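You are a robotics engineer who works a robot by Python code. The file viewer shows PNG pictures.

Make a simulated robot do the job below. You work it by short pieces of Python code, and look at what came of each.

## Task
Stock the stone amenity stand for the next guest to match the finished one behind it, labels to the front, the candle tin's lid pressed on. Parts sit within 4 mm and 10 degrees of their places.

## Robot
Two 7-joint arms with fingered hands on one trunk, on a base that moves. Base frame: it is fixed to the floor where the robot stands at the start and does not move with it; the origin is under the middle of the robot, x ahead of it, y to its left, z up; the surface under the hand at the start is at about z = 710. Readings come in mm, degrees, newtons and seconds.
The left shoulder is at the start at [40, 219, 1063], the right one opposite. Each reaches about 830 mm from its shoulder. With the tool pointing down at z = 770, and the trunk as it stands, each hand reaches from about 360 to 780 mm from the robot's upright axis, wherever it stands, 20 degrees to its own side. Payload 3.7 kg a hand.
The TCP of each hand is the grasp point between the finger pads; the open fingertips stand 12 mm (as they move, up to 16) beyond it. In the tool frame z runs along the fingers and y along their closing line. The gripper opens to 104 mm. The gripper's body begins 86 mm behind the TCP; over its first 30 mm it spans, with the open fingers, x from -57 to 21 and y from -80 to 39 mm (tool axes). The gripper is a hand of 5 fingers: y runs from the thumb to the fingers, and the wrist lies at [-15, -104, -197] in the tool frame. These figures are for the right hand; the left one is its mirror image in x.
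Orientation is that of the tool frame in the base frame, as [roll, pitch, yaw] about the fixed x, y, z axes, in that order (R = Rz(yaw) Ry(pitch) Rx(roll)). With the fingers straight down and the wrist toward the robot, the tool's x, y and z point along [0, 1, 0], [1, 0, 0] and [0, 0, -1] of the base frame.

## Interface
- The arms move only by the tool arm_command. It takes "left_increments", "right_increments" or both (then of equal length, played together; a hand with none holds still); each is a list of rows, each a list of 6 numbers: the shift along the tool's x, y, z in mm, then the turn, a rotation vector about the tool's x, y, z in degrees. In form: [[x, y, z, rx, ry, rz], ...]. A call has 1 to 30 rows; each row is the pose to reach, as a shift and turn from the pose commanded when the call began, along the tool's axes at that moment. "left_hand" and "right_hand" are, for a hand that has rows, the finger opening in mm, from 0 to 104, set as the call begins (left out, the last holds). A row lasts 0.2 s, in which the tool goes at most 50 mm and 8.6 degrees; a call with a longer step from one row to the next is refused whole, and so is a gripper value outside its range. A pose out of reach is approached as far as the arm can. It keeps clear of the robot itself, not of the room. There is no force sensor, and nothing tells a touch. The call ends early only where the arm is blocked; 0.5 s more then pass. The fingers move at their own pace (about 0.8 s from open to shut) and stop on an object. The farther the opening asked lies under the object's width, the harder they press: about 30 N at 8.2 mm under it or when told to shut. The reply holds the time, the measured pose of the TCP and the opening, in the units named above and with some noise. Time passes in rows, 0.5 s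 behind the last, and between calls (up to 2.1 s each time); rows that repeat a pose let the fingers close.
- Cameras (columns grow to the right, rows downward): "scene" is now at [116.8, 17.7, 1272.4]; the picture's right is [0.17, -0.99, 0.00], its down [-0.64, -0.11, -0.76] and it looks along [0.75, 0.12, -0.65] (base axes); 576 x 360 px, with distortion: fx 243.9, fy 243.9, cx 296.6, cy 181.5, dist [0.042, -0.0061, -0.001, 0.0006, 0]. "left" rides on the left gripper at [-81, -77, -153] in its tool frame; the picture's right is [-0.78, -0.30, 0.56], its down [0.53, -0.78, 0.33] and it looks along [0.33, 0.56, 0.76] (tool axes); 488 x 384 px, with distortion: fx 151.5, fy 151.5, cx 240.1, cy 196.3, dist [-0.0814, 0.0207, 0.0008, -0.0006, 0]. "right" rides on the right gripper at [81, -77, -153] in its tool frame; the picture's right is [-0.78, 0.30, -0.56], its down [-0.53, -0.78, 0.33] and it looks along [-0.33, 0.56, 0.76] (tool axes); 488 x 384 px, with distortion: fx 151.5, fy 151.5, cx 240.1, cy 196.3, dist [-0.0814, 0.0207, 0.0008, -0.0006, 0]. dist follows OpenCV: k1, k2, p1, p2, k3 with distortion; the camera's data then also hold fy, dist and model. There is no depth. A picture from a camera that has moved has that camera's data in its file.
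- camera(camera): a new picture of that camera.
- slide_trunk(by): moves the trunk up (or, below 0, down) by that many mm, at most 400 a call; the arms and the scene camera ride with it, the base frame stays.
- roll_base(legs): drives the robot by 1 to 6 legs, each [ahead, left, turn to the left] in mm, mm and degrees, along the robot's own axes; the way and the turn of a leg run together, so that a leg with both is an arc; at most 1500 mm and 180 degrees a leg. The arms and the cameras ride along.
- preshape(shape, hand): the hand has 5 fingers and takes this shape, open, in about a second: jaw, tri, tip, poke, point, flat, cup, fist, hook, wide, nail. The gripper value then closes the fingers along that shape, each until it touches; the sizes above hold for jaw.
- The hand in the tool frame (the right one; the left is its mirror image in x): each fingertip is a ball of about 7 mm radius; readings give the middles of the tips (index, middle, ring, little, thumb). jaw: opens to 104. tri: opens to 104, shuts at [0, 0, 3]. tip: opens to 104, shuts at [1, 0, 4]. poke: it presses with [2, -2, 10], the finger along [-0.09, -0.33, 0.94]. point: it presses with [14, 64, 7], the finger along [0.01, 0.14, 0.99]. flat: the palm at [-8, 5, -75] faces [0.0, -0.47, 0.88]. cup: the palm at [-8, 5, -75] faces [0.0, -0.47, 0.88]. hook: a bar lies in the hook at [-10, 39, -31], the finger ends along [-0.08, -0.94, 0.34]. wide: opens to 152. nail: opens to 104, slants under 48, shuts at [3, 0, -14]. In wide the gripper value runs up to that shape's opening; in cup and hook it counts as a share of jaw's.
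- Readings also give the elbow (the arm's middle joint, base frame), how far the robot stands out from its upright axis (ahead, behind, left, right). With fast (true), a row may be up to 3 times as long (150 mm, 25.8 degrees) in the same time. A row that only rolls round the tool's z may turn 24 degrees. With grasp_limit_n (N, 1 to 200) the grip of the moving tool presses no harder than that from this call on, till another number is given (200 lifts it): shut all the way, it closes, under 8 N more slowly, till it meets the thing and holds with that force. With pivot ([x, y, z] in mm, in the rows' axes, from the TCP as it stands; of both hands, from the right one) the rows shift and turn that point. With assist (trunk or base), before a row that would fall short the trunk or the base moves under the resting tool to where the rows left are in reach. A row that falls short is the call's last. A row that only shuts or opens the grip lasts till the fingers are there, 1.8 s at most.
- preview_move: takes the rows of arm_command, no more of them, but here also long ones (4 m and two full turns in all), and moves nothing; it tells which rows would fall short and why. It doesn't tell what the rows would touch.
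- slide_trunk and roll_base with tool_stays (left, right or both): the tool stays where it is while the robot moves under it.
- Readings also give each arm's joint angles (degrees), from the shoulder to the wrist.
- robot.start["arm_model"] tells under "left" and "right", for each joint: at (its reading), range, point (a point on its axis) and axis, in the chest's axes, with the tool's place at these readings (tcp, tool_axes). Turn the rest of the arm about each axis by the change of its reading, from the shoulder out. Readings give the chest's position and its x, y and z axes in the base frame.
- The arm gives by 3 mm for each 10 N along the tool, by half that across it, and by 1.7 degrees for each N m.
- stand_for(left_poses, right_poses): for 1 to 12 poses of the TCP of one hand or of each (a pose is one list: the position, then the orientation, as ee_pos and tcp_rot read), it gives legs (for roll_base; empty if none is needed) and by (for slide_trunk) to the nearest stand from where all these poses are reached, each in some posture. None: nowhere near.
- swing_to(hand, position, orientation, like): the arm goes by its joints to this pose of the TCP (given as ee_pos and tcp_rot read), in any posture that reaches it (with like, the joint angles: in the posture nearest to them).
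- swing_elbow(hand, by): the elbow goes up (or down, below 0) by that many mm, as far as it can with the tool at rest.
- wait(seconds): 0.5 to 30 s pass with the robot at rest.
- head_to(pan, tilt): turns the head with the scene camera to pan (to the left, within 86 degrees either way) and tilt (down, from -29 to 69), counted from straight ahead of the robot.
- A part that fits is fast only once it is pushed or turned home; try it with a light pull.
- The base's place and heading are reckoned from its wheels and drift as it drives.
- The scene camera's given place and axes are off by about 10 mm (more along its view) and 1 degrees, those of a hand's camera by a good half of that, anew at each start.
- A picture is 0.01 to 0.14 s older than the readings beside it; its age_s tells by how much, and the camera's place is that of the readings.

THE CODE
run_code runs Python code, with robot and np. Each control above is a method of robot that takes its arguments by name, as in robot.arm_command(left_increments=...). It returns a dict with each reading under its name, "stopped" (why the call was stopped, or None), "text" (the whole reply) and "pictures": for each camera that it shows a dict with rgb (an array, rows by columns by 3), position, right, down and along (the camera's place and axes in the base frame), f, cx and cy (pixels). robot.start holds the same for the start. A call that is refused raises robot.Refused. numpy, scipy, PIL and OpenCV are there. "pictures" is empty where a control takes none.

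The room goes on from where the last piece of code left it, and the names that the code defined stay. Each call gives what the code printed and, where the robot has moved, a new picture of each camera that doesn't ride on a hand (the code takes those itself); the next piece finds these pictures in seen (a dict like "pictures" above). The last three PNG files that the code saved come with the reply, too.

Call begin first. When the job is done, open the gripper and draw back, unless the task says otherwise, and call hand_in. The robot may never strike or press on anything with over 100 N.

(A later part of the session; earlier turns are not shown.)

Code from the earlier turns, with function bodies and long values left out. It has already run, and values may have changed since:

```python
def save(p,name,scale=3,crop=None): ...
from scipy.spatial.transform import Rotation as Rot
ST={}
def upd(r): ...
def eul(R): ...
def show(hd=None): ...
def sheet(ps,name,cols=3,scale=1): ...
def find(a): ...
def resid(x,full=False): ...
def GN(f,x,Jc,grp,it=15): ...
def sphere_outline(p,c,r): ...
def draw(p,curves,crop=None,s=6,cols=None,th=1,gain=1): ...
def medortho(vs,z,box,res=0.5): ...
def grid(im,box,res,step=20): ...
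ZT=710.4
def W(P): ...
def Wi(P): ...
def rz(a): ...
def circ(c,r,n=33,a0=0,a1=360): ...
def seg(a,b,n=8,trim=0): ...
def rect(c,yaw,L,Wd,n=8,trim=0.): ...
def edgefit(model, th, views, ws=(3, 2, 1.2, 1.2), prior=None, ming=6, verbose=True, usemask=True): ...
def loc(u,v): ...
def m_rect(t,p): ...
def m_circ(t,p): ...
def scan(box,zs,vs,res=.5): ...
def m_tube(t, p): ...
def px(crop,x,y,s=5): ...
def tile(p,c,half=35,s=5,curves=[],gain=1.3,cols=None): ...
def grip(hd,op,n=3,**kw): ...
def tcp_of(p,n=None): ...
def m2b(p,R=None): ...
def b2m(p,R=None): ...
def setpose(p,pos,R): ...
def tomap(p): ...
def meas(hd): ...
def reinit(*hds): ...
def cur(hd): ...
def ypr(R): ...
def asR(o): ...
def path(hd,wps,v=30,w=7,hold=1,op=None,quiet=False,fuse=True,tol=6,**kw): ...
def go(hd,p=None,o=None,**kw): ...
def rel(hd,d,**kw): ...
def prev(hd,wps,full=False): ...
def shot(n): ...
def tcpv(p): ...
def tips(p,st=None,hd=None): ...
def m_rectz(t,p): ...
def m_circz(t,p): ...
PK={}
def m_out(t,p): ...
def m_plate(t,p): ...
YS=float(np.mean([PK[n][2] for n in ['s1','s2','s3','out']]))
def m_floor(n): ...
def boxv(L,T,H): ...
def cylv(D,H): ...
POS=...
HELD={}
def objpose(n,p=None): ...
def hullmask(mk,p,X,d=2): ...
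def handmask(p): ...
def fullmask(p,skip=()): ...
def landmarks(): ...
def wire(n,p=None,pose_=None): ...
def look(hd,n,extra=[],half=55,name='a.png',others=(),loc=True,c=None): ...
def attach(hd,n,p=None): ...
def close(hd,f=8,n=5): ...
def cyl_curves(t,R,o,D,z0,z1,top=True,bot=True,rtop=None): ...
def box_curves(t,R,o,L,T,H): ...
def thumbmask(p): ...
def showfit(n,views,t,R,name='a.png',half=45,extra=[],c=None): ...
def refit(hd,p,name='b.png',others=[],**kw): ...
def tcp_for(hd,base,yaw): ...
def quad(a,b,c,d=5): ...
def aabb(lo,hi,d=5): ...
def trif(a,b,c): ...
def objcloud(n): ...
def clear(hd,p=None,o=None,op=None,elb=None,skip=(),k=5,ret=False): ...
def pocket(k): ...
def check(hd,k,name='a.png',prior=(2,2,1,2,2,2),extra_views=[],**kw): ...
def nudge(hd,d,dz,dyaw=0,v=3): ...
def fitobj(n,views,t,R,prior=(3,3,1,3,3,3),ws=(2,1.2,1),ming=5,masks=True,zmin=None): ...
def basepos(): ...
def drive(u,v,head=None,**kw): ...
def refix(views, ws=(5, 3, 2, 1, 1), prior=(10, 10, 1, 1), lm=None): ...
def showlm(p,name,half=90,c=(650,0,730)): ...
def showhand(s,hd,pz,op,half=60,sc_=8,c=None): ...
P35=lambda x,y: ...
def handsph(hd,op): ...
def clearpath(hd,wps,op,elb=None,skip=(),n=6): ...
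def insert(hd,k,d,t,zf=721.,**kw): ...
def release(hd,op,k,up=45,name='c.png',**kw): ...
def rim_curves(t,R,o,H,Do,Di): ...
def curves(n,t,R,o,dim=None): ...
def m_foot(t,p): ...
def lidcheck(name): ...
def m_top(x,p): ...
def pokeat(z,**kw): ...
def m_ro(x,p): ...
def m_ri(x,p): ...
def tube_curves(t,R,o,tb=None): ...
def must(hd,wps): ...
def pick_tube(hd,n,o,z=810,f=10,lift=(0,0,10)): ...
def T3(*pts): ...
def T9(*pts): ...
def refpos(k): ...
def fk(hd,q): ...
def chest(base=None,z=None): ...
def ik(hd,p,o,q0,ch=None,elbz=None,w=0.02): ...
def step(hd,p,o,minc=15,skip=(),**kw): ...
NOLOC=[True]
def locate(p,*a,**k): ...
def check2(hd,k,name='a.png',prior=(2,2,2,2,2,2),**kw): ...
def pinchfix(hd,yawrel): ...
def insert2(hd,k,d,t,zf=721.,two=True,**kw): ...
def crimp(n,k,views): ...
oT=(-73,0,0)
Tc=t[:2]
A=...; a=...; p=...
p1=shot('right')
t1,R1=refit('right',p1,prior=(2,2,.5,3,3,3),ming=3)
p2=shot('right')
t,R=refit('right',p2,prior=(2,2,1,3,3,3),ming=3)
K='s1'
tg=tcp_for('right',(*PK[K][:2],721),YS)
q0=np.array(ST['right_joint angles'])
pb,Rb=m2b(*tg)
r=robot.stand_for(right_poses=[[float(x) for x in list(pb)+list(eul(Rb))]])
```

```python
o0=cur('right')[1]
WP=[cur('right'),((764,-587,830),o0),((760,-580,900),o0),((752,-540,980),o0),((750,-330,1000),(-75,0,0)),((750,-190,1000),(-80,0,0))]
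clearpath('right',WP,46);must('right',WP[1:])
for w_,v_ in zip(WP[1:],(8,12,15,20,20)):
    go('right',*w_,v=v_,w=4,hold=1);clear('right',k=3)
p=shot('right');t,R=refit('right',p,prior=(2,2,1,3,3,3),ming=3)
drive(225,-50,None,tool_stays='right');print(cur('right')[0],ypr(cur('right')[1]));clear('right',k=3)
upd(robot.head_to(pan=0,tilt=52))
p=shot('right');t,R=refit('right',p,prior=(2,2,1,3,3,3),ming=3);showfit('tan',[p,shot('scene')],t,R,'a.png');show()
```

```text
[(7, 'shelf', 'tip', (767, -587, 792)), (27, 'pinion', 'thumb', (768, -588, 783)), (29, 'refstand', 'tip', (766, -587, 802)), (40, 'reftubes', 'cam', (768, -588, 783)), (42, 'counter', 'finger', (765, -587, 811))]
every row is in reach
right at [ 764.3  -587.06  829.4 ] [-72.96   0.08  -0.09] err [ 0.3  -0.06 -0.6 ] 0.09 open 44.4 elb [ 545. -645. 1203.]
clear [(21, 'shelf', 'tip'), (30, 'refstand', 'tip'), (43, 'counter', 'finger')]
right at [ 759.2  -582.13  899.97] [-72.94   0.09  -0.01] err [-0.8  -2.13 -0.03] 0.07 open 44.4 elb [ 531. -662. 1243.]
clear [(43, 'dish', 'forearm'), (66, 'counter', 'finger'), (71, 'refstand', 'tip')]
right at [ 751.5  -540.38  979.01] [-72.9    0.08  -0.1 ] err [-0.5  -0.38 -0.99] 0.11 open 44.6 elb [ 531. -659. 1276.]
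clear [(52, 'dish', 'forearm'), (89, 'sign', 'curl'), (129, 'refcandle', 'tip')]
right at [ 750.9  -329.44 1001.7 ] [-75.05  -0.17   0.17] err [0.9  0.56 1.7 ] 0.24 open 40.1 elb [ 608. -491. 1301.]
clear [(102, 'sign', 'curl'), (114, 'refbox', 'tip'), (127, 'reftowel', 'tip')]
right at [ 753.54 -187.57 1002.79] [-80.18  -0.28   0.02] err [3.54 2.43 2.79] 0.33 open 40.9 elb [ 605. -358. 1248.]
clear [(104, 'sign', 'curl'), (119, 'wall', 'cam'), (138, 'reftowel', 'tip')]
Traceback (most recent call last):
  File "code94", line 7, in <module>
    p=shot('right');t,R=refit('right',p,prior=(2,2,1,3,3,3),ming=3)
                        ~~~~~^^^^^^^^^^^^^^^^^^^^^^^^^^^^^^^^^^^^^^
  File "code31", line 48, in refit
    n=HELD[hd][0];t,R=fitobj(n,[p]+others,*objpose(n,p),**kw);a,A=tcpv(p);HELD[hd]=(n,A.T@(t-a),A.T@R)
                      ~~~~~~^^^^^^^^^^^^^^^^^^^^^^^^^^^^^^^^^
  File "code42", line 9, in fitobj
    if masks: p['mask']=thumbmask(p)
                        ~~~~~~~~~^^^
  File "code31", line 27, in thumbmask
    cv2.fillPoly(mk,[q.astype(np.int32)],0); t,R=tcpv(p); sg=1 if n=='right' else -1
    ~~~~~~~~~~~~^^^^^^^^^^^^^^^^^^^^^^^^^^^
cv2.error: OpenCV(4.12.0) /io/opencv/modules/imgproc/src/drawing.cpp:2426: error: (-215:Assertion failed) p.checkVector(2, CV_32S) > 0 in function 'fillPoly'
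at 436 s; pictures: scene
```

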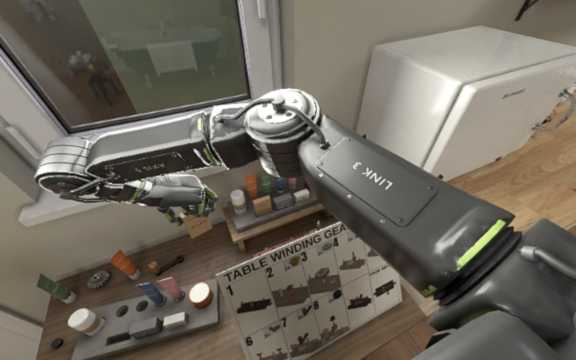

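```python
pb=np.array([(278,153),(305,152),(390,207),(488,220),(488,384),(385,384),(330,298),(298,250),(262,250),(250,232),(250,212),(265,202),(262,165)])
print(ST['right_opening'],ST['right_fingertips'])
p=shot('right');s=shot('scene');t,R=objpose('tan',p)
showfit('tan',[p,s],t,R,'a.png',extra=[sphere_outline(p,k,6) for k in tips(p)]);robot.wait(seconds=.5);
```

```text
40.9 [[8.4, 31.7, 4.1], [-8.9, 23.8, 3.2], [-24.0, -4.0, -66.6], [-36.6, -5.2, -71.4], [0.7, -27.7, 2.7]]
at 436 s; pictures: scene, a.png
```

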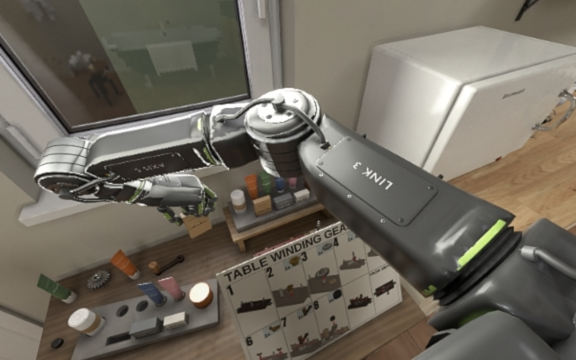

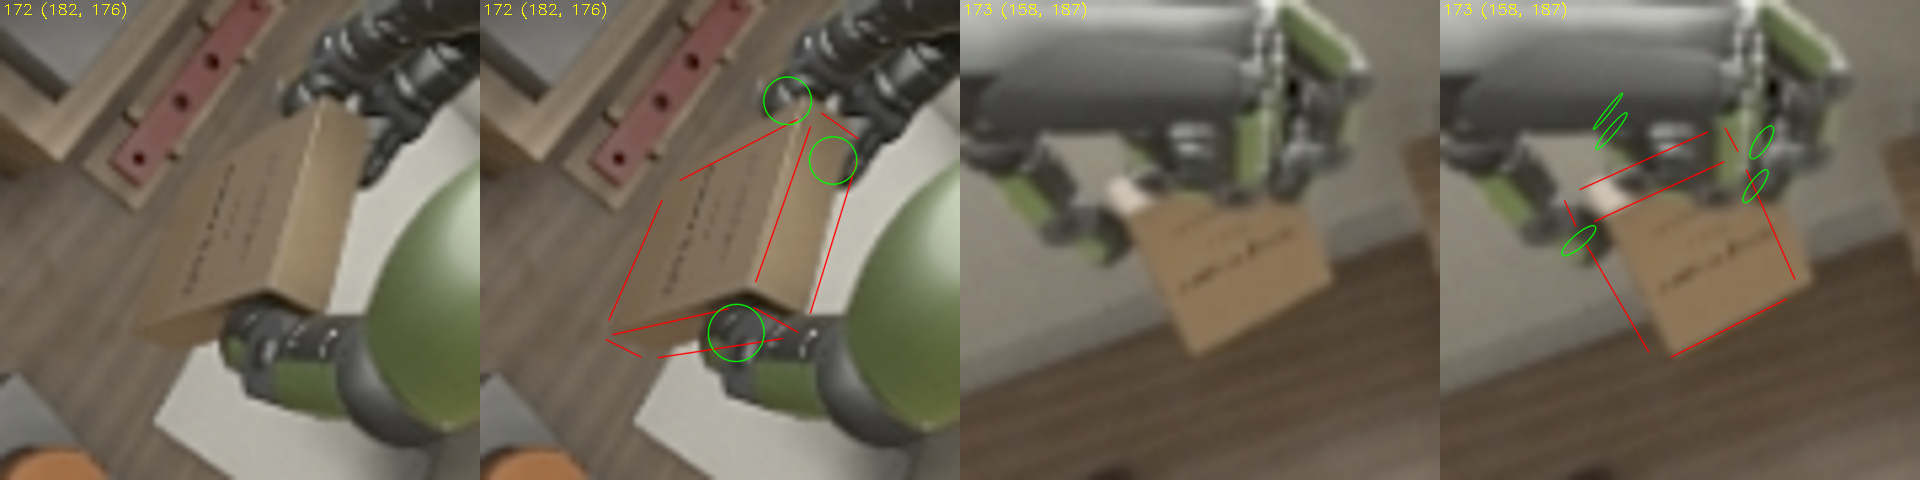

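```python
n,ti,Ri=HELD['right'];HELD['right']=(n,ti+[2,3,0],Ri)
t,R=refit('right',p,prior=(3,3,1,4,4,5),ming=3,ws=(3,2,1.2,1));t,R=refit('right',p,prior=(3,3,1,4,4,5),ming=3);showfit('tan',[p],t,R,'a.png')
SP=np.array([590.,-85]);yS=25
WP=[cur('right'),tcp_for('right',(680,-110,900),20),tcp_for('right',(*SP,850),yS),tcp_for('right',(*SP,ZT),yS)]
print(ypr(WP[-1][1]));clearpath('right',WP,62,(530,-290,1150));must('right',WP[1:])
```

```text
[ 0.07  0.72  0.34 -0.06  1.85  1.98] n 66 med 0.093
obj base [ 755.12 -188.2   937.72] tilt/yaw [ 0.15  1.02 12.24] in tool [ 1.42  1.2  65.06]
[ 0.09  0.14  0.18 -0.05 -0.09 -0.03] n 67 med 0.089
obj base [ 755.3  -188.11  937.91] tilt/yaw [ 0.09  0.94 12.22] in tool [ 1.62  1.15 64.88]
[-67.39  -0.24   0.97]
[(35, 'stand', 'tip', (587, -85, 775)), (45, 'sign', 'finger', (623, -95, 934)), (46, 'white', 'tip', (587, -85, 775)), (50, 'lid', 'finger', (587, -85, 775)), (51, 'candle', 'finger', (587, -85, 775))]
right hand would fall short: row 2, 3 (row 2: joint 2, 6 at its end (1 is at the shoulder); short by 36.0 mm and 2.0 degrees; no clear posture reaches the last pose from here; it does with the base 71.0 mm ahead and 71.0 to the left; it does with the tool turned by [11.0, 10.0, 0.0] degrees about the base axes; with assist the robot looks for a place from which the rows are in reach)
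Traceback (most recent call last):
  File "code96", line 6, in <module>
    print(ypr(WP[-1][1]));clearpath('right',WP,62,(530,-290,1150));must('right',WP[1:])
                                                                   ~~~~^^^^^^^^^^^^^^^^
  File "code70", line 5, in must
    if 'every row is in reach' not in r['text']: raise RuntimeError('preview')
                                                 ^^^^^^^^^^^^^^^^^^^^^^^^^^^^^
RuntimeError: preview
at 436 s; pictures: scene, a.png
```

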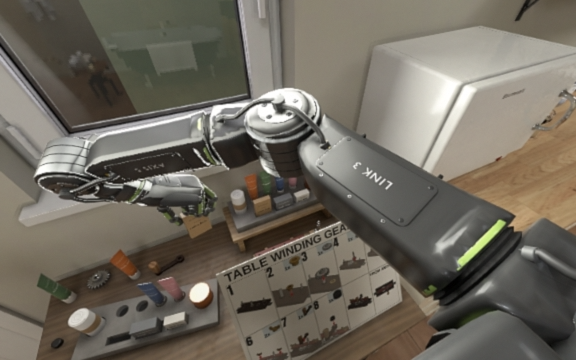

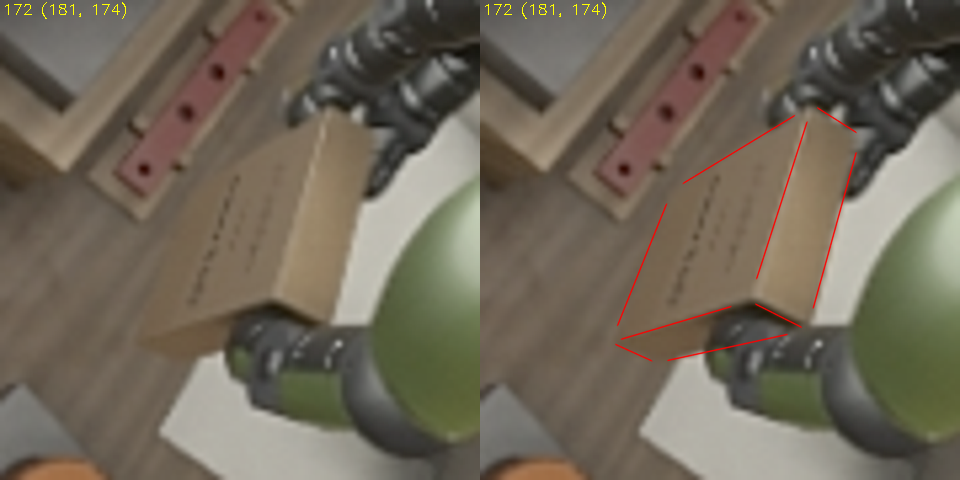

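```python
for SPx,yS in[((590,-85),45),((590,-85),60),((590,-70),70),((590,-100),50),((590,-70),85)]:
    WP=[cur('right'),tcp_for('right',(680,-110,900),(yS+12)/2),tcp_for('right',(*SPx,850),yS),tcp_for('right',(*SPx,ZT),yS)]
    print(SPx,yS);clearpath('right',WP,62,(530,-290,1150));prev('right',[(a,asR(b)) for a,b in WP[1:]])
```

```text
(590, -85) 45
[(31, 'stand', 'tip', (587, -86, 775)), (33, 'white', 'tip', (587, -86, 775)), (39, 'lid', 'finger', (587, -86, 775)), (41, 'candle', 'finger', (587, -86, 775)), (44, 'sign', 'curl', (641, -100, 944))]
right hand would fall short: row 3 (row 3: the arm would meet the robot's body; short by 69.0 mm and 0.0 degrees; the last pose is in reach with the trunk moved by -100.0 mm; with assist the robot looks for a place from which the rows are in reach)
(590, -85) 60
[(24, 'white', 'finger', (587, -86, 775)), (30, 'stand', 'tip', (587, -86, 775)), (36, 'lid', 'finger', (587, -86, 775)), (37, 'candle', 'finger', (587, -86, 775)), (42, 'sign', 'curl', (641, -101, 944))]
every row is in reach
(590, -70) 70
[(18, 'white', 'finger', (588, -72, 775)), (31, 'stand', 'tip', (588, -72, 775)), (42, 'lid', 'finger', (588, -72, 775)), (43, 'candle', 'finger', (588, -72, 775)), (48, 'sign', 'curl', (641, -95, 944))]
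every row is in reach
(590, -100) 50
[(30, 'stand', 'tip', (587, -101, 775)), (35, 'lid', 'finger', (587, -101, 775)), (36, 'candle', 'finger', (587, -101, 775)), (37, 'sign', 'curl', (641, -106, 944)), (39, 'white', 'tip', (587, -101, 775))]
every row is in reach
(590, -70) 85
[(18, 'white', 'finger', (588, -72, 775)), (31, 'stand', 'tip', (588, -72, 775)), (42, 'gray', 'finger', (588, -72, 775)), (43, 'lid', 'finger', (588, -72, 775)), (44, 'candle', 'finger', (588, -72, 775))]
every row is in reach
at 436 s; pictures: scene
```

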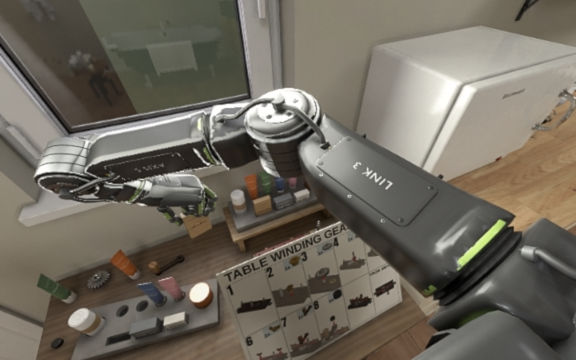

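```python
SP=np.array([585.,-78]);yS=75
WP=[cur('right'),tcp_for('right',(690,-125,915),35),tcp_for('right',(610,-85,880),60),tcp_for('right',(*SP,800),yS),tcp_for('right',(*SP,ZT),yS)]
clearpath('right',WP,62,(530,-290,1150));clear('left',(*SP,772),(yS-180,0,0),34,(520,280,1100));must('right',WP[1:])
path('right',WP[1:4],v=14,w=4,hold=1);clear('right',k=3)
go('right',*tcp_for('right',(*SP,735),yS),v=12,hold=1)
upd(robot.head_to(pan=15,tilt=55))
NOLOC[0]=False
p=shot('right');t,R=refit('right',p,prior=(2,2,1,3,3,3),ming=3,ws=(3,2,1.2,1))
go('right',*tcp_for('right',(*SP,717),yS),v=6,hold=2);clear('right',k=3)
p=locate(shot('right'),prior=(3,3,1,.1,.1,.3),ws=(3,1.5,1),verbose=True);t,R=refit('right',p,prior=(2,2,1,3,3,3),ming=3);print(ST['right_opening'],ST['right_fingertips']);showfit('tan',[p,shot('scene')],t,R,'a.png')
```

```text
[(21, 'white', 'finger', (583, -80, 775)), (32, 'stand', 'tip', (583, -80, 775)), (42, 'lid', 'finger', (583, -80, 775)), (44, 'candle', 'finger', (583, -80, 775)), (46, 'pins', 'thumb', (583, -80, 775))]
clear [(50, 'stand', 'tip'), (51, 'table', 'tip'), (52, 'white', 'curl'), (58, 'lid', 'curl'), (60, 'candle', 'curl')]
every row is in reach
right at [581.36 -80.87 863.93] [-17.54  -0.3    1.11] err [-1.98 -0.55 -0.92] 0.21 open 40.8 elb [ 560. -350. 1083.]
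clear [(55, 'sign', 'forearm'), (97, 'pink', 'finger'), (100, 'white', 'tip')]
right at [584.29 -81.89 801.38] [-17.59  -0.32   1.17] err [ 0.94 -1.56  1.54] 0.3 open 40.8 elb [ 535. -356. 1034.]
[-0.01 -0.43 -0.6   0.72  0.72  2.23] n 64 med 0.082
obj base [585.16 -79.08 736.06] tilt/yaw [ 0.94 -0.73 77.02] in tool [ 1.64  0.34 65.47]
right at [582.74 -81.27 783.6 ] [-19.58   0.74   0.67] err [-0.45 -1.54  1.15] 0.16 open 40.8 elb [ 525. -351. 1030.]
clear [(34, 'white', 'finger'), (41, 'sign', 'forearm'), (44, 'stand', 'tip')]
[-1.17 -0.51 -0.45 -0.11 -0.09 -0.02] n 157 med 0.137
[ 0.17 -0.22 -0.41  0.09 -0.   -0.11] n 64 med 0.056
obj base [585.71 -78.58 717.93] tilt/yaw [ 0.07 -0.31 74.93] in tool [ 1.57  0.54 65.88]
40.8 [[9.2, 30.8, 3.8], [-8.4, 24.7, 4.3], [-24.0, -4.0, -66.6], [-36.6, -5.2, -71.4], [0.6, -27.9, 3.1]]
at 445 s; pictures: scene, a.png
```

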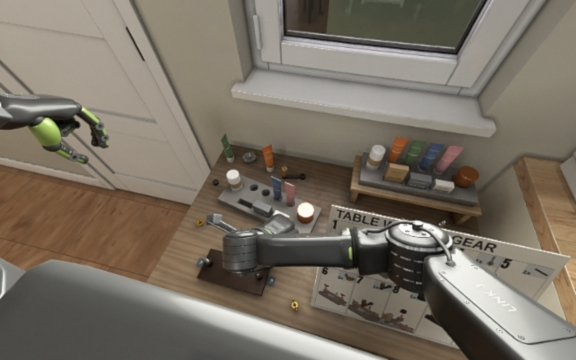

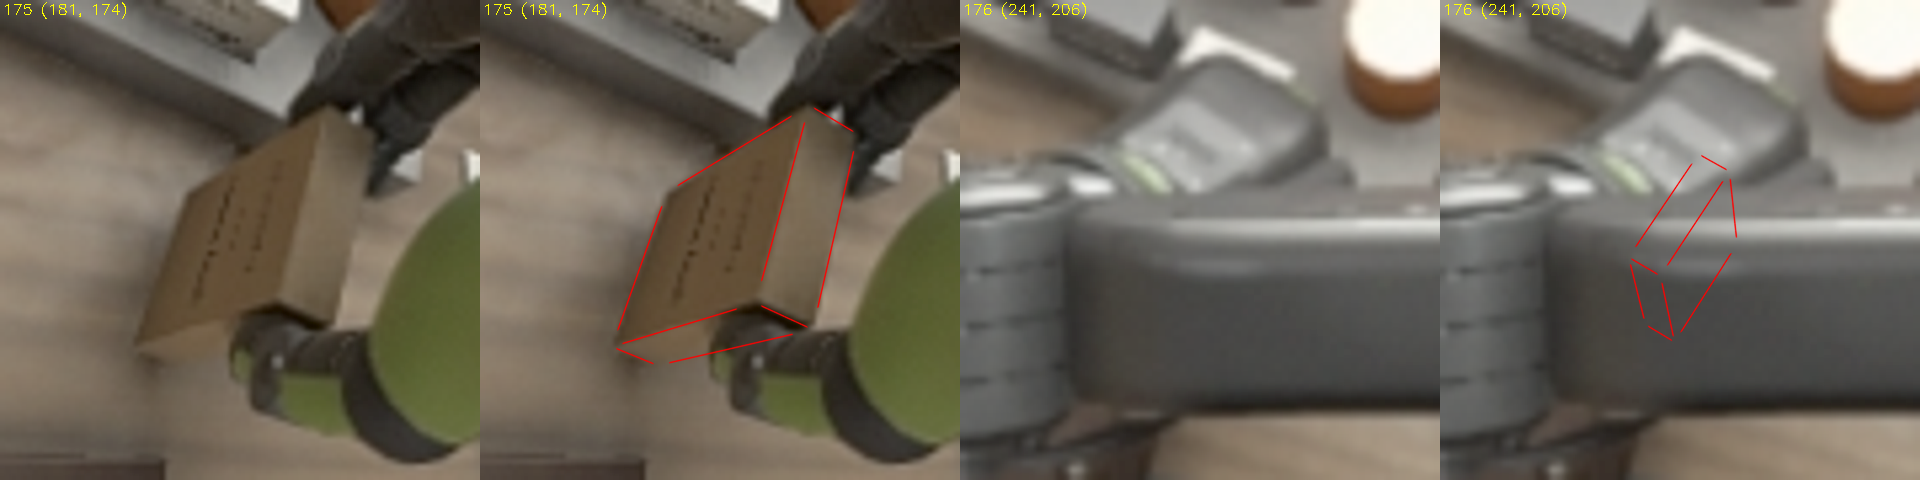

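```python
nudge('right',(0,0),-8.3,v=2);clear('right',k=3)
p0=locate(shot('right'));t,R=refit('right',p0,prior=(2,2,1,3,3,3),ming=3)
grip('right',50,3);grip('right',64,3);HELD.pop('right');POS['tan']=(np.array([t[0],t[1],ZT]),rz(75))
p1=locate(shot('right'))
rel('right',(0,0,50),v=8,fuse=False);p2=locate(shot('right'))
t,R=fitobj('tan',[p1,p2],*POS['tan'],prior=(3,3,.5,.3,.3,5),ming=3,ws=(3,2,1.2,1));POS['tan']=(t,R);print(t,Rot.from_matrix(R).as_euler('xyz',degrees=True));showfit('tan',[p1,p2],t,R,'a.png')
```

```text
right at [581.19 -79.91 775.28] [-19.6    0.75   0.66] err [-1.89  0.2   0.84] 0.12 open 40.8 elb [ 522. -347. 1030.]
clear [(30, 'white', 'finger'), (37, 'stand', 'tip'), (44, 'sign', 'forearm')]
[ 0.22 -0.46 -0.36 -0.83  0.17  0.1 ] n 62 med 0.061
obj base [585.56 -78.4  709.3 ] tilt/yaw [ 0.01  0.56 75.  ] in tool [ 0.35  1.02 66.23]
right at [581.67 -79.07 825.22] [-19.6    0.61   0.8 ] err [-1.41  1.04  0.78] 0.26 open 61.4 elb [ 538. -350. 1046.]
[-0.11  0.07 -1.35 -0.2  -0.17  1.55] n 148 med 0.107
[585.64 -78.53 709.05] [-0.22  0.15 76.55]
at 451 s; pictures: scene, a.png
```

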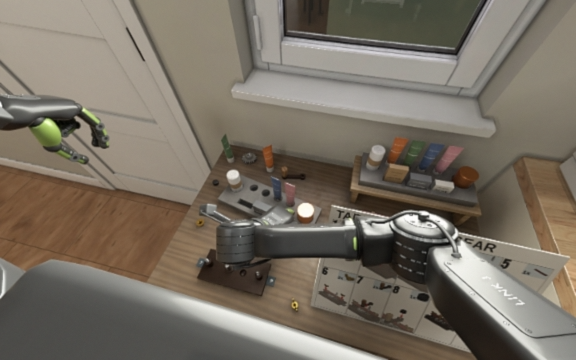

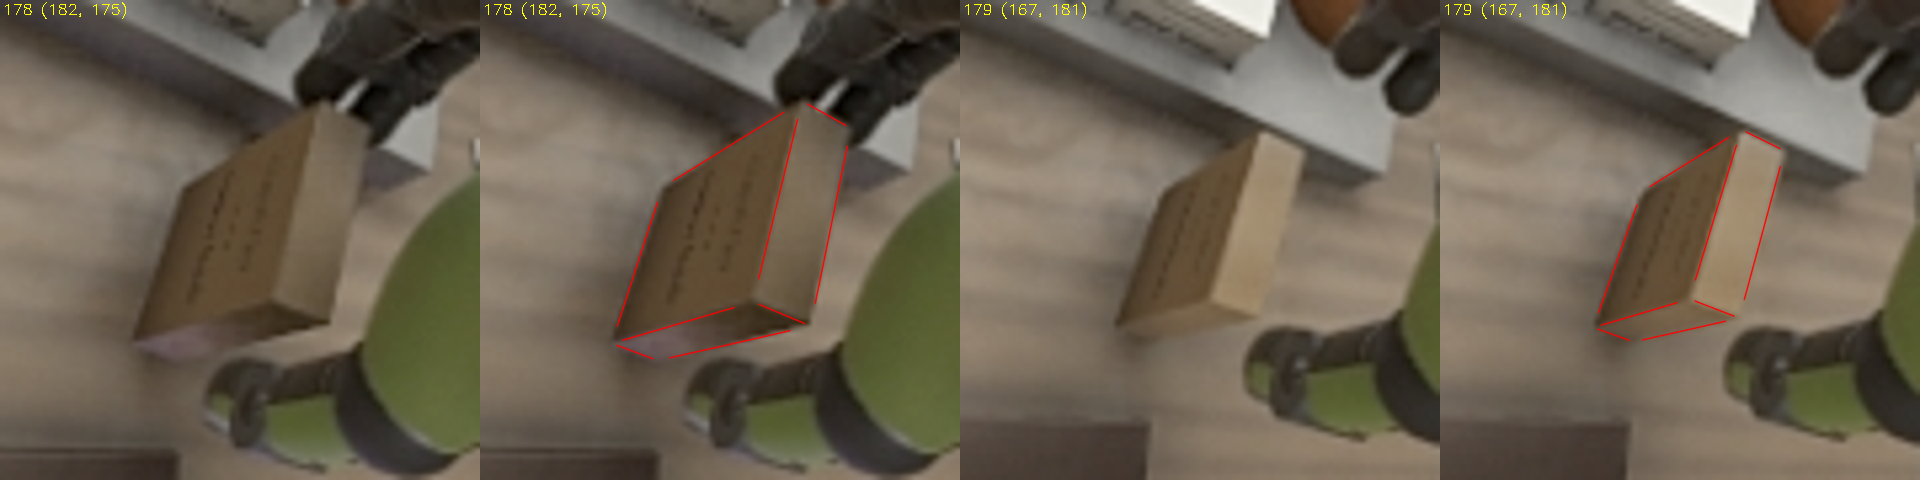

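```python
WP=[cur('right'),((580,-70,950),(-20,0,0)),((590,-90,1080),(-20,0,0)),((680,-420,1140),(-20,0,0))]
clearpath('right',WP,62);must('right',WP[1:])
for w_ in WP[1:]: go('right',*w_,v=25,hold=1);clear('right',k=2)
drive(255,-100,0);upd(robot.head_to(pan=5,tilt=55))
must('left',[((640,150,1000),(-50,0,0))]);go('left',(640,150,1000),(-50,0,0),hold=2,op=32)
refix([shot('left'),shot('scene')])
Tc=POS['tan'][0][:2];yT=76.5-180;POS['tan']=(np.array([*Tc,ZT]),rz(yT));oT=(yT,0,0);K='s1'
WP=[cur('left'),((610,-40,900),oT),((*Tc,830),oT),((*Tc,772),oT)]
clearpath('left',WP,32,(500,280,1120),skip=['tan']);clear('left',(*PK[K][:2],783),(YS,0,0),32,(470,350,1100),skip=['tan']);must('left',WP[1:]+[((*Tc,860),oT),((*PK[K][:2],860),(YS,0,0)),((*PK[K][:2],783),(YS,0,0))])
go('left',*WP[1],v=20,hold=1);go('left',*WP[2],v=15,hold=2);go('left',(*Tc,805),oT,v=10,hold=2);clear('left')
p=locate(shot('left'));t,R=fitobj('tan',[p],*POS['tan'],prior=(2,2,.5,.2,.2,3),ming=3);a,A=tcpv(p);print('in tool',A.T@(t-a),Rot.from_matrix(R).as_euler('xyz',degrees=True));showfit('tan',[p,shot('scene')],t,R,'a.png')
```

```text
[(30, 'tan', 'tip', (583, -80, 824)), (60, 'white', 'tip', (583, -80, 824)), (61, 'sign', 'palm', (583, -80, 824)), (67, 'lid', 'finger', (583, -80, 824)), (70, 'candle', 'finger', (583, -80, 824))]
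every row is in reach
right at [578.02 -70.5  950.12] [-19.73   0.05   0.12] err [-1.98 -0.5   0.12] 0.3 open 61.4 elb [ 585. -327. 1157.]
clear [(77, 'sign', 'curl'), (140, 'pink', 'finger')]
right at [ 590.07  -87.82 1082.15] [-19.71  -0.     0.16] err [0.07 2.18 2.15] 0.33 open 61.4 elb [ 596. -342. 1304.]
clear [(130, 'sign', 'tip'), (243, 'pink', 'tip')]
right at [ 677.93 -419.51 1141.49] [-20.15   0.05   0.02] err [-2.07  0.49  1.49] 0.16 open 61.4 elb [ 484. -679. 1346.]
clear [(107, 'dish', 'forearm'), (156, 'sign', 'tip')]
base [254.36 -98.44  -0.02] 
every row is in reach
left at [641.97 146.7  999.36] [-49.92   0.11   0.03] err [ 1.97 -3.3  -0.64] 0.15 open 30.6 elb [ 362.  431. 1218.]
[ 0.49 -0.73 -1.21  0.11] n 406 med 0.158
{'o': array([-0.04, -1.26,  0.  ]), 'th': np.float64(21.532461263299712)}
[(49, 'stand', 'tip', (585, -78, 772)), (51, 'table', 'tip', (585, -78, 772)), (52, 'white', 'curl', (585, -78, 772)), (57, 'lid', 'curl', (585, -78, 772)), (59, 'candle', 'curl', (585, -78, 772))]
clear [(13, 'towel', 'curl'), (26, 'gray', 'tip'), (36, 'stand', 'tip'), (51, 'blue', 'finger'), (62, 'table', 'tip')]
every row is in reach
left at [609.44 -40.1  902.18] [-103.22   -0.2     0.01] err [-0.56 -0.1   2.18] 0.34 open 30.6 elb [ 527.  321. 1154.]
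left at [586.05 -77.68 829.65] [-103.48   -0.01   -0.23] err [ 0.41  0.85 -0.35] 0.23 open 30.6 elb [ 535.  287. 1112.]
left at [586.79 -77.15 803.97] [-103.49    0.04   -0.16] err [ 1.15  1.38 -1.03] 0.16 open 30.6 elb [ 530.  282. 1097.]
clear [(13, 'tan', 'tip'), (69, 'white', 'tip'), (72, 'stand', 'tip'), (76, 'sign', 'finger'), (77, 'gray', 'tip')]
[-0.43  0.97 -0.06 -0.39  0.03 -0.64] n 62 med 0.078
in tool [-2.3   1.21 94.74] [   0.06   -0.38 -104.14]
at 471 s; pictures: scene, a.png
```

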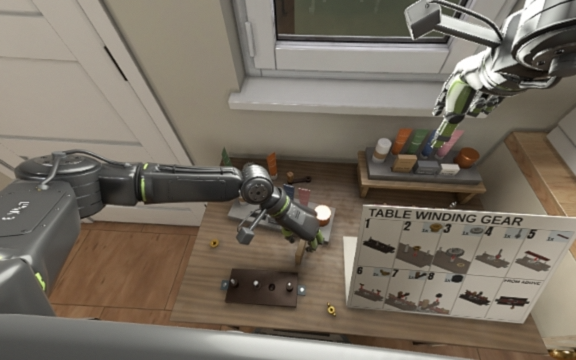

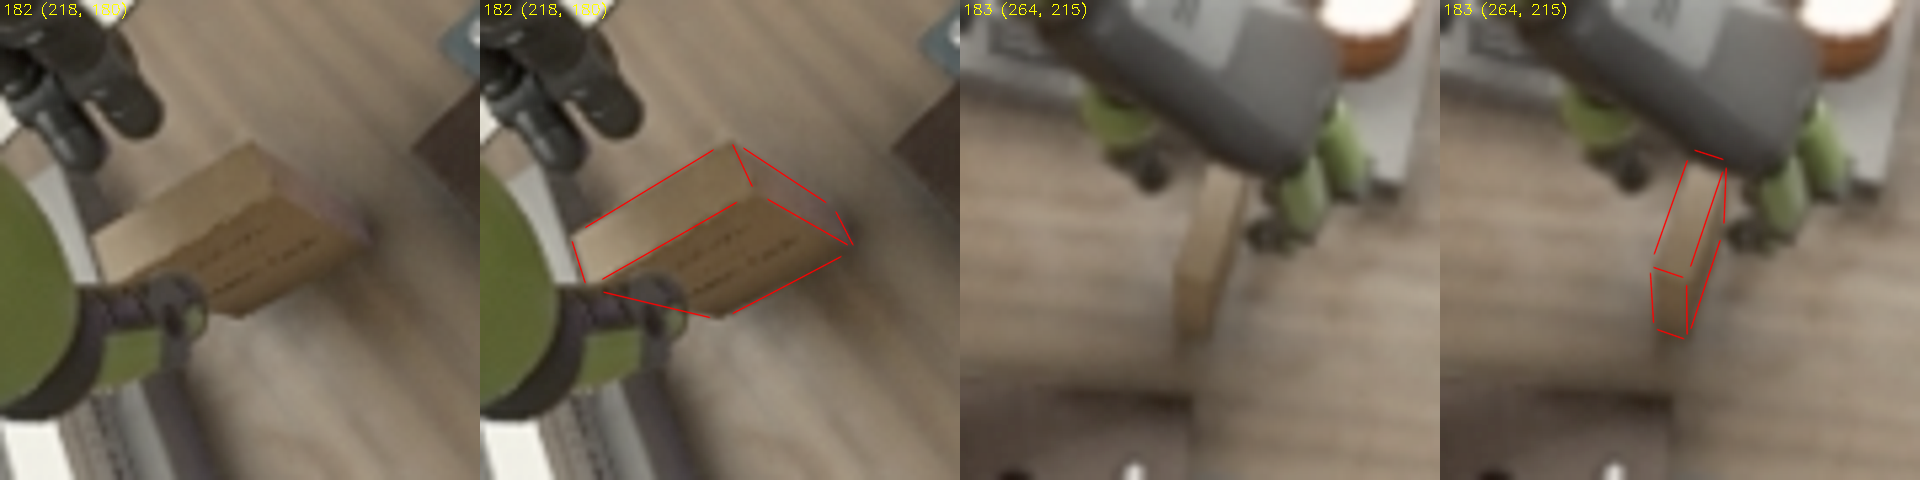

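```python
import inspect
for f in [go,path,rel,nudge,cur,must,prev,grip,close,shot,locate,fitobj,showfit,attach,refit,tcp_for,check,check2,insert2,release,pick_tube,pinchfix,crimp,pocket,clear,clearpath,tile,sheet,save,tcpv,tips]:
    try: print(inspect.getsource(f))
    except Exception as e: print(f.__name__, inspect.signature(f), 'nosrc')
```

```text
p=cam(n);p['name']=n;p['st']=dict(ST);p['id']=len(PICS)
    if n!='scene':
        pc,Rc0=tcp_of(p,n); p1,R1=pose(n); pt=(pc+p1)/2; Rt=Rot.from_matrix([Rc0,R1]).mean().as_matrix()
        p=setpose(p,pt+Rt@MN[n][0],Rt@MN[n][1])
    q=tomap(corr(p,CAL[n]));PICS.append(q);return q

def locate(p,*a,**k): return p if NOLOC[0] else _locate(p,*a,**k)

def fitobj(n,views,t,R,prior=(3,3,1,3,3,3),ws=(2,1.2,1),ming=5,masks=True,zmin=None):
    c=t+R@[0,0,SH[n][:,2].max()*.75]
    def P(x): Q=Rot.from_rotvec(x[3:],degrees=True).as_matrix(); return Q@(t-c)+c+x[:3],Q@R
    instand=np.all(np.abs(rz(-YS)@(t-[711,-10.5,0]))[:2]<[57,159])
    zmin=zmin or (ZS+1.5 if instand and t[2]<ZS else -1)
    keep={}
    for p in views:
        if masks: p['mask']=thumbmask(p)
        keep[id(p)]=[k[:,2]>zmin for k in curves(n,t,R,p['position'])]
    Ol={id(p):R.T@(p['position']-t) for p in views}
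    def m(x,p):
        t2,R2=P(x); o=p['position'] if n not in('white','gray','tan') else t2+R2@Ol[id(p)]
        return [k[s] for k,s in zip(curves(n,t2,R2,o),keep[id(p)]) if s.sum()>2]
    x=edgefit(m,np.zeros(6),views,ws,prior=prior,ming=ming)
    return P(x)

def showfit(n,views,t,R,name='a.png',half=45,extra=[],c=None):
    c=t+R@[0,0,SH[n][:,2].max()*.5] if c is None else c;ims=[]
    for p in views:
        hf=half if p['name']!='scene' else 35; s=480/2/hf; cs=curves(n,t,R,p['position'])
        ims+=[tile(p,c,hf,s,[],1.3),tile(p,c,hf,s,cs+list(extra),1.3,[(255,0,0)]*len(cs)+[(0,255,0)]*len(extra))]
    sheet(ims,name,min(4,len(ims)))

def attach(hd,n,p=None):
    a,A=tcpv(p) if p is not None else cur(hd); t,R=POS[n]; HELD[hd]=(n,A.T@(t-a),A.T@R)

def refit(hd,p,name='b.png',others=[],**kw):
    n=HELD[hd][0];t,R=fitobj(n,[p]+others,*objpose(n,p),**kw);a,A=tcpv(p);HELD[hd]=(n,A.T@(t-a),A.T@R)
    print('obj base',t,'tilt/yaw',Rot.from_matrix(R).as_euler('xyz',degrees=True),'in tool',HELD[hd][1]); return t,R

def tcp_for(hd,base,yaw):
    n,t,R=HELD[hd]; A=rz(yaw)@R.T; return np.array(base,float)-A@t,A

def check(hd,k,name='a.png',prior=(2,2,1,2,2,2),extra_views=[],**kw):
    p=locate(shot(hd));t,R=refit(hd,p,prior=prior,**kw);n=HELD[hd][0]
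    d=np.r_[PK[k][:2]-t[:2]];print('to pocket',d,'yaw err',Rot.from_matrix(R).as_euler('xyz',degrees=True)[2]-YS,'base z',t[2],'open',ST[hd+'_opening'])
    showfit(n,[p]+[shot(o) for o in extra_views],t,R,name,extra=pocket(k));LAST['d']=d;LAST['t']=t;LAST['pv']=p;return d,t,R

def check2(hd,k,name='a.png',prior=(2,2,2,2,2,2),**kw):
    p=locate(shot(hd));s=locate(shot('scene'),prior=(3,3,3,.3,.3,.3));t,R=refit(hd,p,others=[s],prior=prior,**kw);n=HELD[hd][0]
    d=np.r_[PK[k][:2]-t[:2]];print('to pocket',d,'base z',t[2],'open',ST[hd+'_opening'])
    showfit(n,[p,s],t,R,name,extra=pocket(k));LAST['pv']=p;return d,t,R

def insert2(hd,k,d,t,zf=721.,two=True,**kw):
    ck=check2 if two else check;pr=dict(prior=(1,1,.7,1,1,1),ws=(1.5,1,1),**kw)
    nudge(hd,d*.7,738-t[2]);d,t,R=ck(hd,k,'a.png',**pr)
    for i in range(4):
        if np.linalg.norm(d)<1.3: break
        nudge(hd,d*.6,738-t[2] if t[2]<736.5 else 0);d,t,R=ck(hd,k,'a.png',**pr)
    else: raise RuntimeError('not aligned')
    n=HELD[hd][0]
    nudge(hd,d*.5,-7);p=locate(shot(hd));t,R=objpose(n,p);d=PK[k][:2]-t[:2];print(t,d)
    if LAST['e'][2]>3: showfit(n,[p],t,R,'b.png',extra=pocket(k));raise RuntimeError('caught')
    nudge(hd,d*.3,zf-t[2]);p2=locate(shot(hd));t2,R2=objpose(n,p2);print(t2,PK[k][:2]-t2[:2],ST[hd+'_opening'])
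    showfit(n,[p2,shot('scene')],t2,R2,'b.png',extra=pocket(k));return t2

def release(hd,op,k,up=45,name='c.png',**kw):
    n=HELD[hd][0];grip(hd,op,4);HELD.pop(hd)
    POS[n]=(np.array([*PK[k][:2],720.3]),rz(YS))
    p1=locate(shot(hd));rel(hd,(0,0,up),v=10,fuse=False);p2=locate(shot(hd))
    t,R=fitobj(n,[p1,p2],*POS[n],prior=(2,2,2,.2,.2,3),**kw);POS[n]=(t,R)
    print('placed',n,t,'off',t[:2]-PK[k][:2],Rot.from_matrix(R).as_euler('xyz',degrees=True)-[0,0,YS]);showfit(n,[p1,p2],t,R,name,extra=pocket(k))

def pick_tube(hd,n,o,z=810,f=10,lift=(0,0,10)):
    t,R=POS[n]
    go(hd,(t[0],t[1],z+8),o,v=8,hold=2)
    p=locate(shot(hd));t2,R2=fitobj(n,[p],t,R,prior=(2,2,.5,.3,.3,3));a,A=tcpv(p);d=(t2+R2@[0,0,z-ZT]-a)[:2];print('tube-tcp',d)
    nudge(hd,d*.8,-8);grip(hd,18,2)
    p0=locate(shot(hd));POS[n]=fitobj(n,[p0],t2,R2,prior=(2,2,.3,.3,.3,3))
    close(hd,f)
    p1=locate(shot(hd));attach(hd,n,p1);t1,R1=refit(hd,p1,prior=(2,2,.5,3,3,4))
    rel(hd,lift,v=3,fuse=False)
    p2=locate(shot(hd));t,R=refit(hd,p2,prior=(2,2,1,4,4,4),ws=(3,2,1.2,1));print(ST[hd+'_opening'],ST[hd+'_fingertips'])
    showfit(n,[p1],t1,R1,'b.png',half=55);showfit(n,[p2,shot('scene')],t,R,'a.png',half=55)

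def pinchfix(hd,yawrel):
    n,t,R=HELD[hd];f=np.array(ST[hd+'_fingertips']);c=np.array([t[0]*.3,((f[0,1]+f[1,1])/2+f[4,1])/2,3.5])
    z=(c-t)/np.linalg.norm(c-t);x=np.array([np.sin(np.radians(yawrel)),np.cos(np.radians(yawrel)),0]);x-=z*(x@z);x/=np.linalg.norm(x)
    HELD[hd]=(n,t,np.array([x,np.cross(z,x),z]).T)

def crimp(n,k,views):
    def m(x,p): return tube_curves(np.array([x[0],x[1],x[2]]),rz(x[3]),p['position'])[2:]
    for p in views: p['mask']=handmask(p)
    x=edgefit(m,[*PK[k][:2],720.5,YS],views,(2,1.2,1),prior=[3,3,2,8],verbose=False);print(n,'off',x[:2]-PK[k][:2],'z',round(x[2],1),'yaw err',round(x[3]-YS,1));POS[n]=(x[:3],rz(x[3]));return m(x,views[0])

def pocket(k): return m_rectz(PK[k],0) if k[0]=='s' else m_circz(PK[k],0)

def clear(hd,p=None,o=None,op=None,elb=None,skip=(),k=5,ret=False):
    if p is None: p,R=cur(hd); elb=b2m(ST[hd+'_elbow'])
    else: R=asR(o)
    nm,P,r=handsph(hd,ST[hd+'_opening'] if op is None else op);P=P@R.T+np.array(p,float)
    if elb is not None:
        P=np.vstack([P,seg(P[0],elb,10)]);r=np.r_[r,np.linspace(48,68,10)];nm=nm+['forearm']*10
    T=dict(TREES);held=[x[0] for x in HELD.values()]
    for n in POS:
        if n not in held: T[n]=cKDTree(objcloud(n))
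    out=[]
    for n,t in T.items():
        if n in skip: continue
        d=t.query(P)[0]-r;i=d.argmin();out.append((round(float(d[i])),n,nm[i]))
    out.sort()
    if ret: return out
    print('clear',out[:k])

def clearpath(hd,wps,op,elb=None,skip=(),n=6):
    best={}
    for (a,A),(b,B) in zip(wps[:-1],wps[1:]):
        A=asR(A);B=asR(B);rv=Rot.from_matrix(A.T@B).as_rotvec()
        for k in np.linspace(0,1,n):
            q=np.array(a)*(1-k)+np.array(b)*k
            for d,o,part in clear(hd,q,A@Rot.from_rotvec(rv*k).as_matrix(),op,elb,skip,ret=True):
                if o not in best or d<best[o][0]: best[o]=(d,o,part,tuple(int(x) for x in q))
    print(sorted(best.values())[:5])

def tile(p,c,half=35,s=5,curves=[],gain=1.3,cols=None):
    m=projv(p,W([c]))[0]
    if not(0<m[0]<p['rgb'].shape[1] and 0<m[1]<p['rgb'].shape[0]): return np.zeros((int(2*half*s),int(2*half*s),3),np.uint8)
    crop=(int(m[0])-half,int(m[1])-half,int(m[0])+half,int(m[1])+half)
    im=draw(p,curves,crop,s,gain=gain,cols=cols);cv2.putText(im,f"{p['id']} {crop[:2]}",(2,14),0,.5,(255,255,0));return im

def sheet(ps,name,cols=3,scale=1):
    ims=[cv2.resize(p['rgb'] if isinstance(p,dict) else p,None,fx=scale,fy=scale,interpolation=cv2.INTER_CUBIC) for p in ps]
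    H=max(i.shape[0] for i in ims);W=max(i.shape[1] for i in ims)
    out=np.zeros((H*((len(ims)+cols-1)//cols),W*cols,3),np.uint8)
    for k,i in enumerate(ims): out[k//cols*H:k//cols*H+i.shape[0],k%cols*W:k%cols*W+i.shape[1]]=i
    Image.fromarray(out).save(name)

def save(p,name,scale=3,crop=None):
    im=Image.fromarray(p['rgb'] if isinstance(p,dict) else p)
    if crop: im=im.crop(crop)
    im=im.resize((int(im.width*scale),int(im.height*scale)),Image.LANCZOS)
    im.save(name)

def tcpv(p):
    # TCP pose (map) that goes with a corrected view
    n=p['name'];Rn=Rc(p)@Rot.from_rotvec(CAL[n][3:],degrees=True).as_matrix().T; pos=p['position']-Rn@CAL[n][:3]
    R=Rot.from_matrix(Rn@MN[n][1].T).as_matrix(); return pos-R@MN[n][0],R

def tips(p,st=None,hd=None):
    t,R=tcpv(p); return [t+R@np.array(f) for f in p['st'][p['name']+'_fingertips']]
at 471 s; pictures: none, as the robot has not moved
```

```python
upd(robot.wait(0.5))
p=locate(shot('left'));s=shot('scene')
t,R=fitobj('tan',[p],*POS['tan'],prior=(2,2,.5,.3,.3,3),ming=3)
a,A=tcpv(p);print(t,Rot.from_matrix(R).as_euler('xyz',degrees=True),a,A.T@(t-a),cur('left'),ST['left_opening'],ST['left_fingertips'])
showfit('tan',[p,s],t,R,'a.png',half=55)
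save(p,'b.png',2.5)
```

```text
Traceback (most recent call last):
  File "code103", line 1, in <module>
    upd(robot.wait(0.5))
        ~~~~~~~~~~^^^^^
TypeError: Robot.__getattr__.<locals>.call() takes 0 positional arguments but 1 was given
at 471 s; pictures: none, as the robot has not moved
```

```python
upd(robot.wait(seconds=0.5))
p=locate(shot('left'));s=shot('scene')
t,R=fitobj('tan',[p],*POS['tan'],prior=(2,2,.5,.3,.3,3),ming=3)
a,A=tcpv(p);print(t,Rot.from_matrix(R).as_euler('xyz',degrees=True),a,A.T@(t-a),cur('left'),ST['left_opening'],ST['left_fingertips'])
showfit('tan',[p,s],t,R,'a.png',half=55)
save(p,'b.png',2.5)
```

```text
[-0.3   0.89 -0.08 -0.49 -0.13 -0.69] n 65 med 0.081
[585.46 -78.13 710.32] [   0.24   -0.45 -104.19] [588.18 -77.78 804.54] [-2.42  0.89 94.23] (array([585.92, -78.19, 804.74]), array([[ 0.97, -0.23, -0.  ],
       [-0.23, -0.97, -0.  ],
       [-0.  ,  0.  , -1.  ]])) 30.6 [[-8.6, 22.9, 3.8], [9.1, 23.4, 4.2], [25.1, -6.8, -55.5], [36.9, -8.5, -62.1], [-0.4, -24.3, 2.5]]
at 471 s; pictures: scene, a.png, b.png
```

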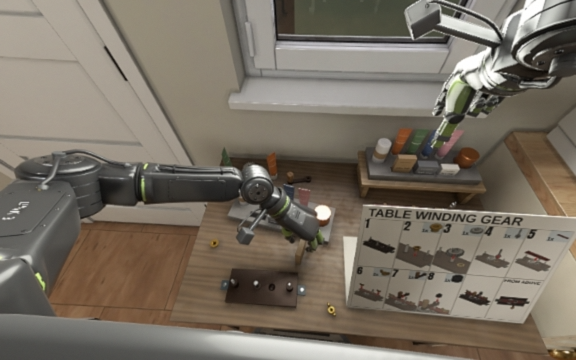

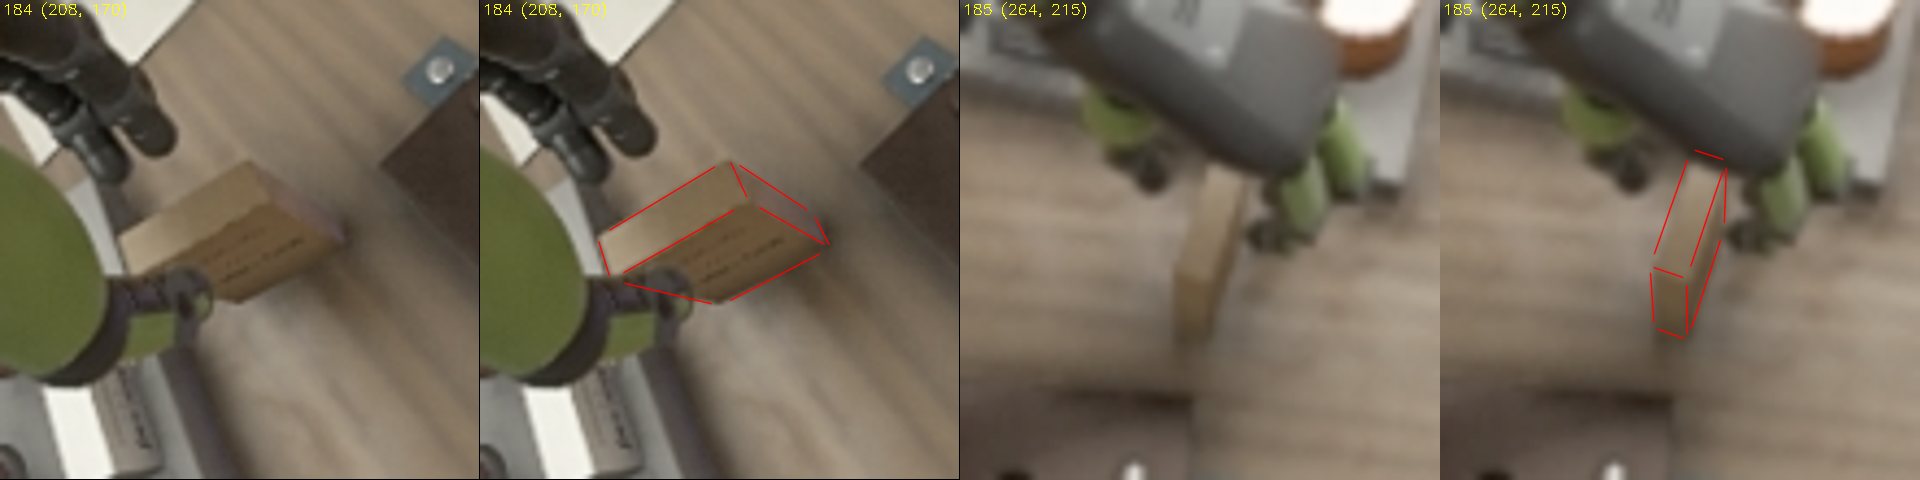

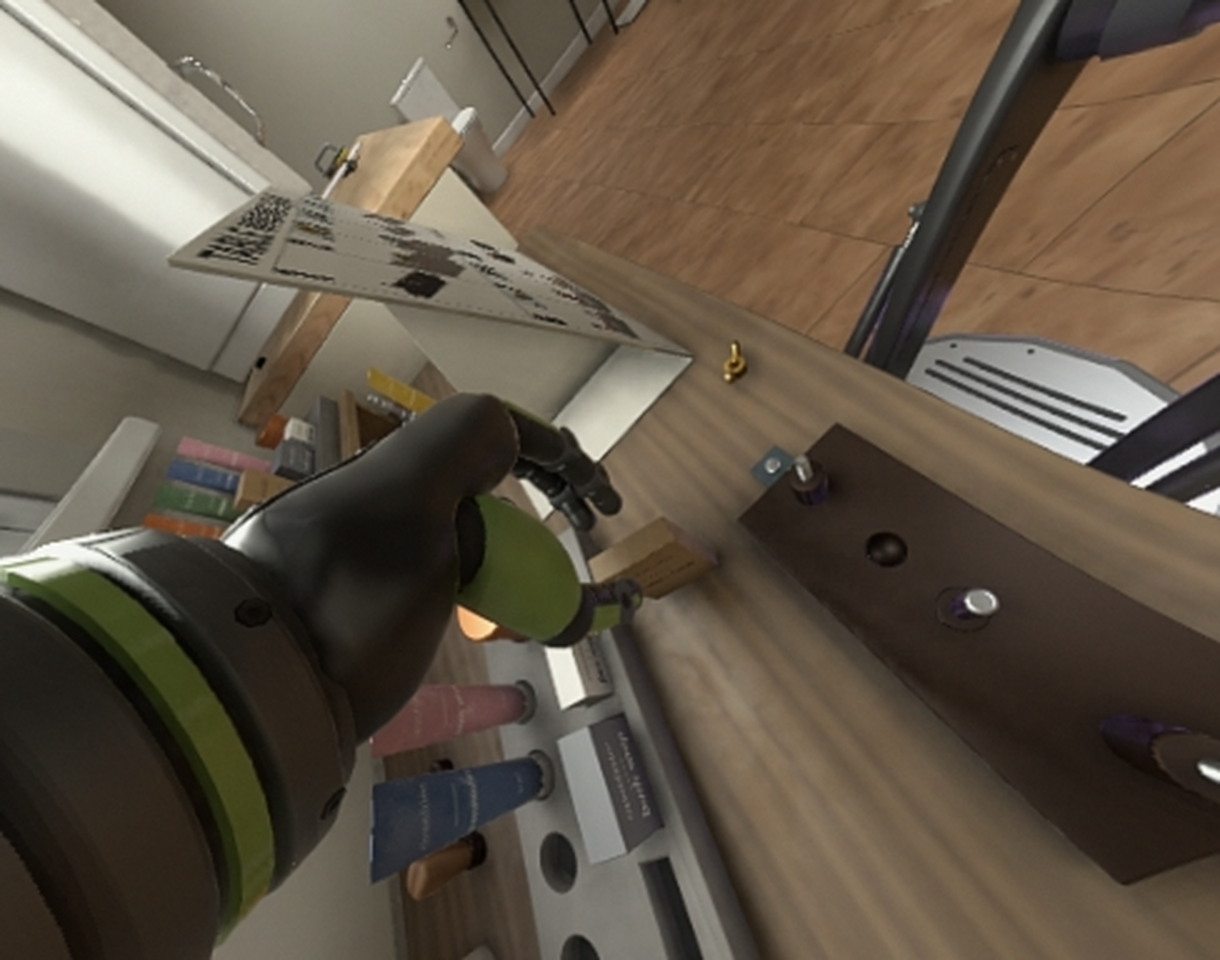

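```python
POS['tan']=(t,R)
d=(t-a)[:2]
nudge('left',d*.8,-12,v=4)
p=locate(shot('left'));t,R=fitobj('tan',[p],*POS['tan'],prior=(2,2,.5,.3,.3,3),ming=3);a,A=tcpv(p);print(A.T@(t-a))
d=(t-a)[:2]
nudge('left',d*.6,772-cur('left')[0][2],v=4)
p=locate(shot('left'));t,R=fitobj('tan',[p],*POS['tan'],prior=(2,2,.5,.3,.3,3),ming=3);a,A=tcpv(p);print(A.T@(t-a),t)
showfit('tan',[p,shot('scene')],t,R,'a.png',half=55)
```

```text
left at [583.24 -78.27 793.9 ] [-103.46   -0.     -0.2 ] err [-0.51  0.2   1.16] 0.17 open 30.6 elb [ 529.  280. 1095.]
[-0.26  0.12  0.04 -0.02  0.04 -0.53] n 60 med 0.057
[ 0.03 -0.21 84.4 ]
left at [582.64 -78.33 772.68] [-103.48   -0.02   -0.16] err [-0.84 -0.02  0.68] 0.13 open 30.6 elb [ 524.  272. 1081.]
[ 0.2   0.32  0.05 -0.12  0.51 -0.3 ] n 53 med 0.076
[ 0.64 -0.47 63.04] [585.15 -77.93 710.37]
at 474 s; pictures: scene, a.png
```

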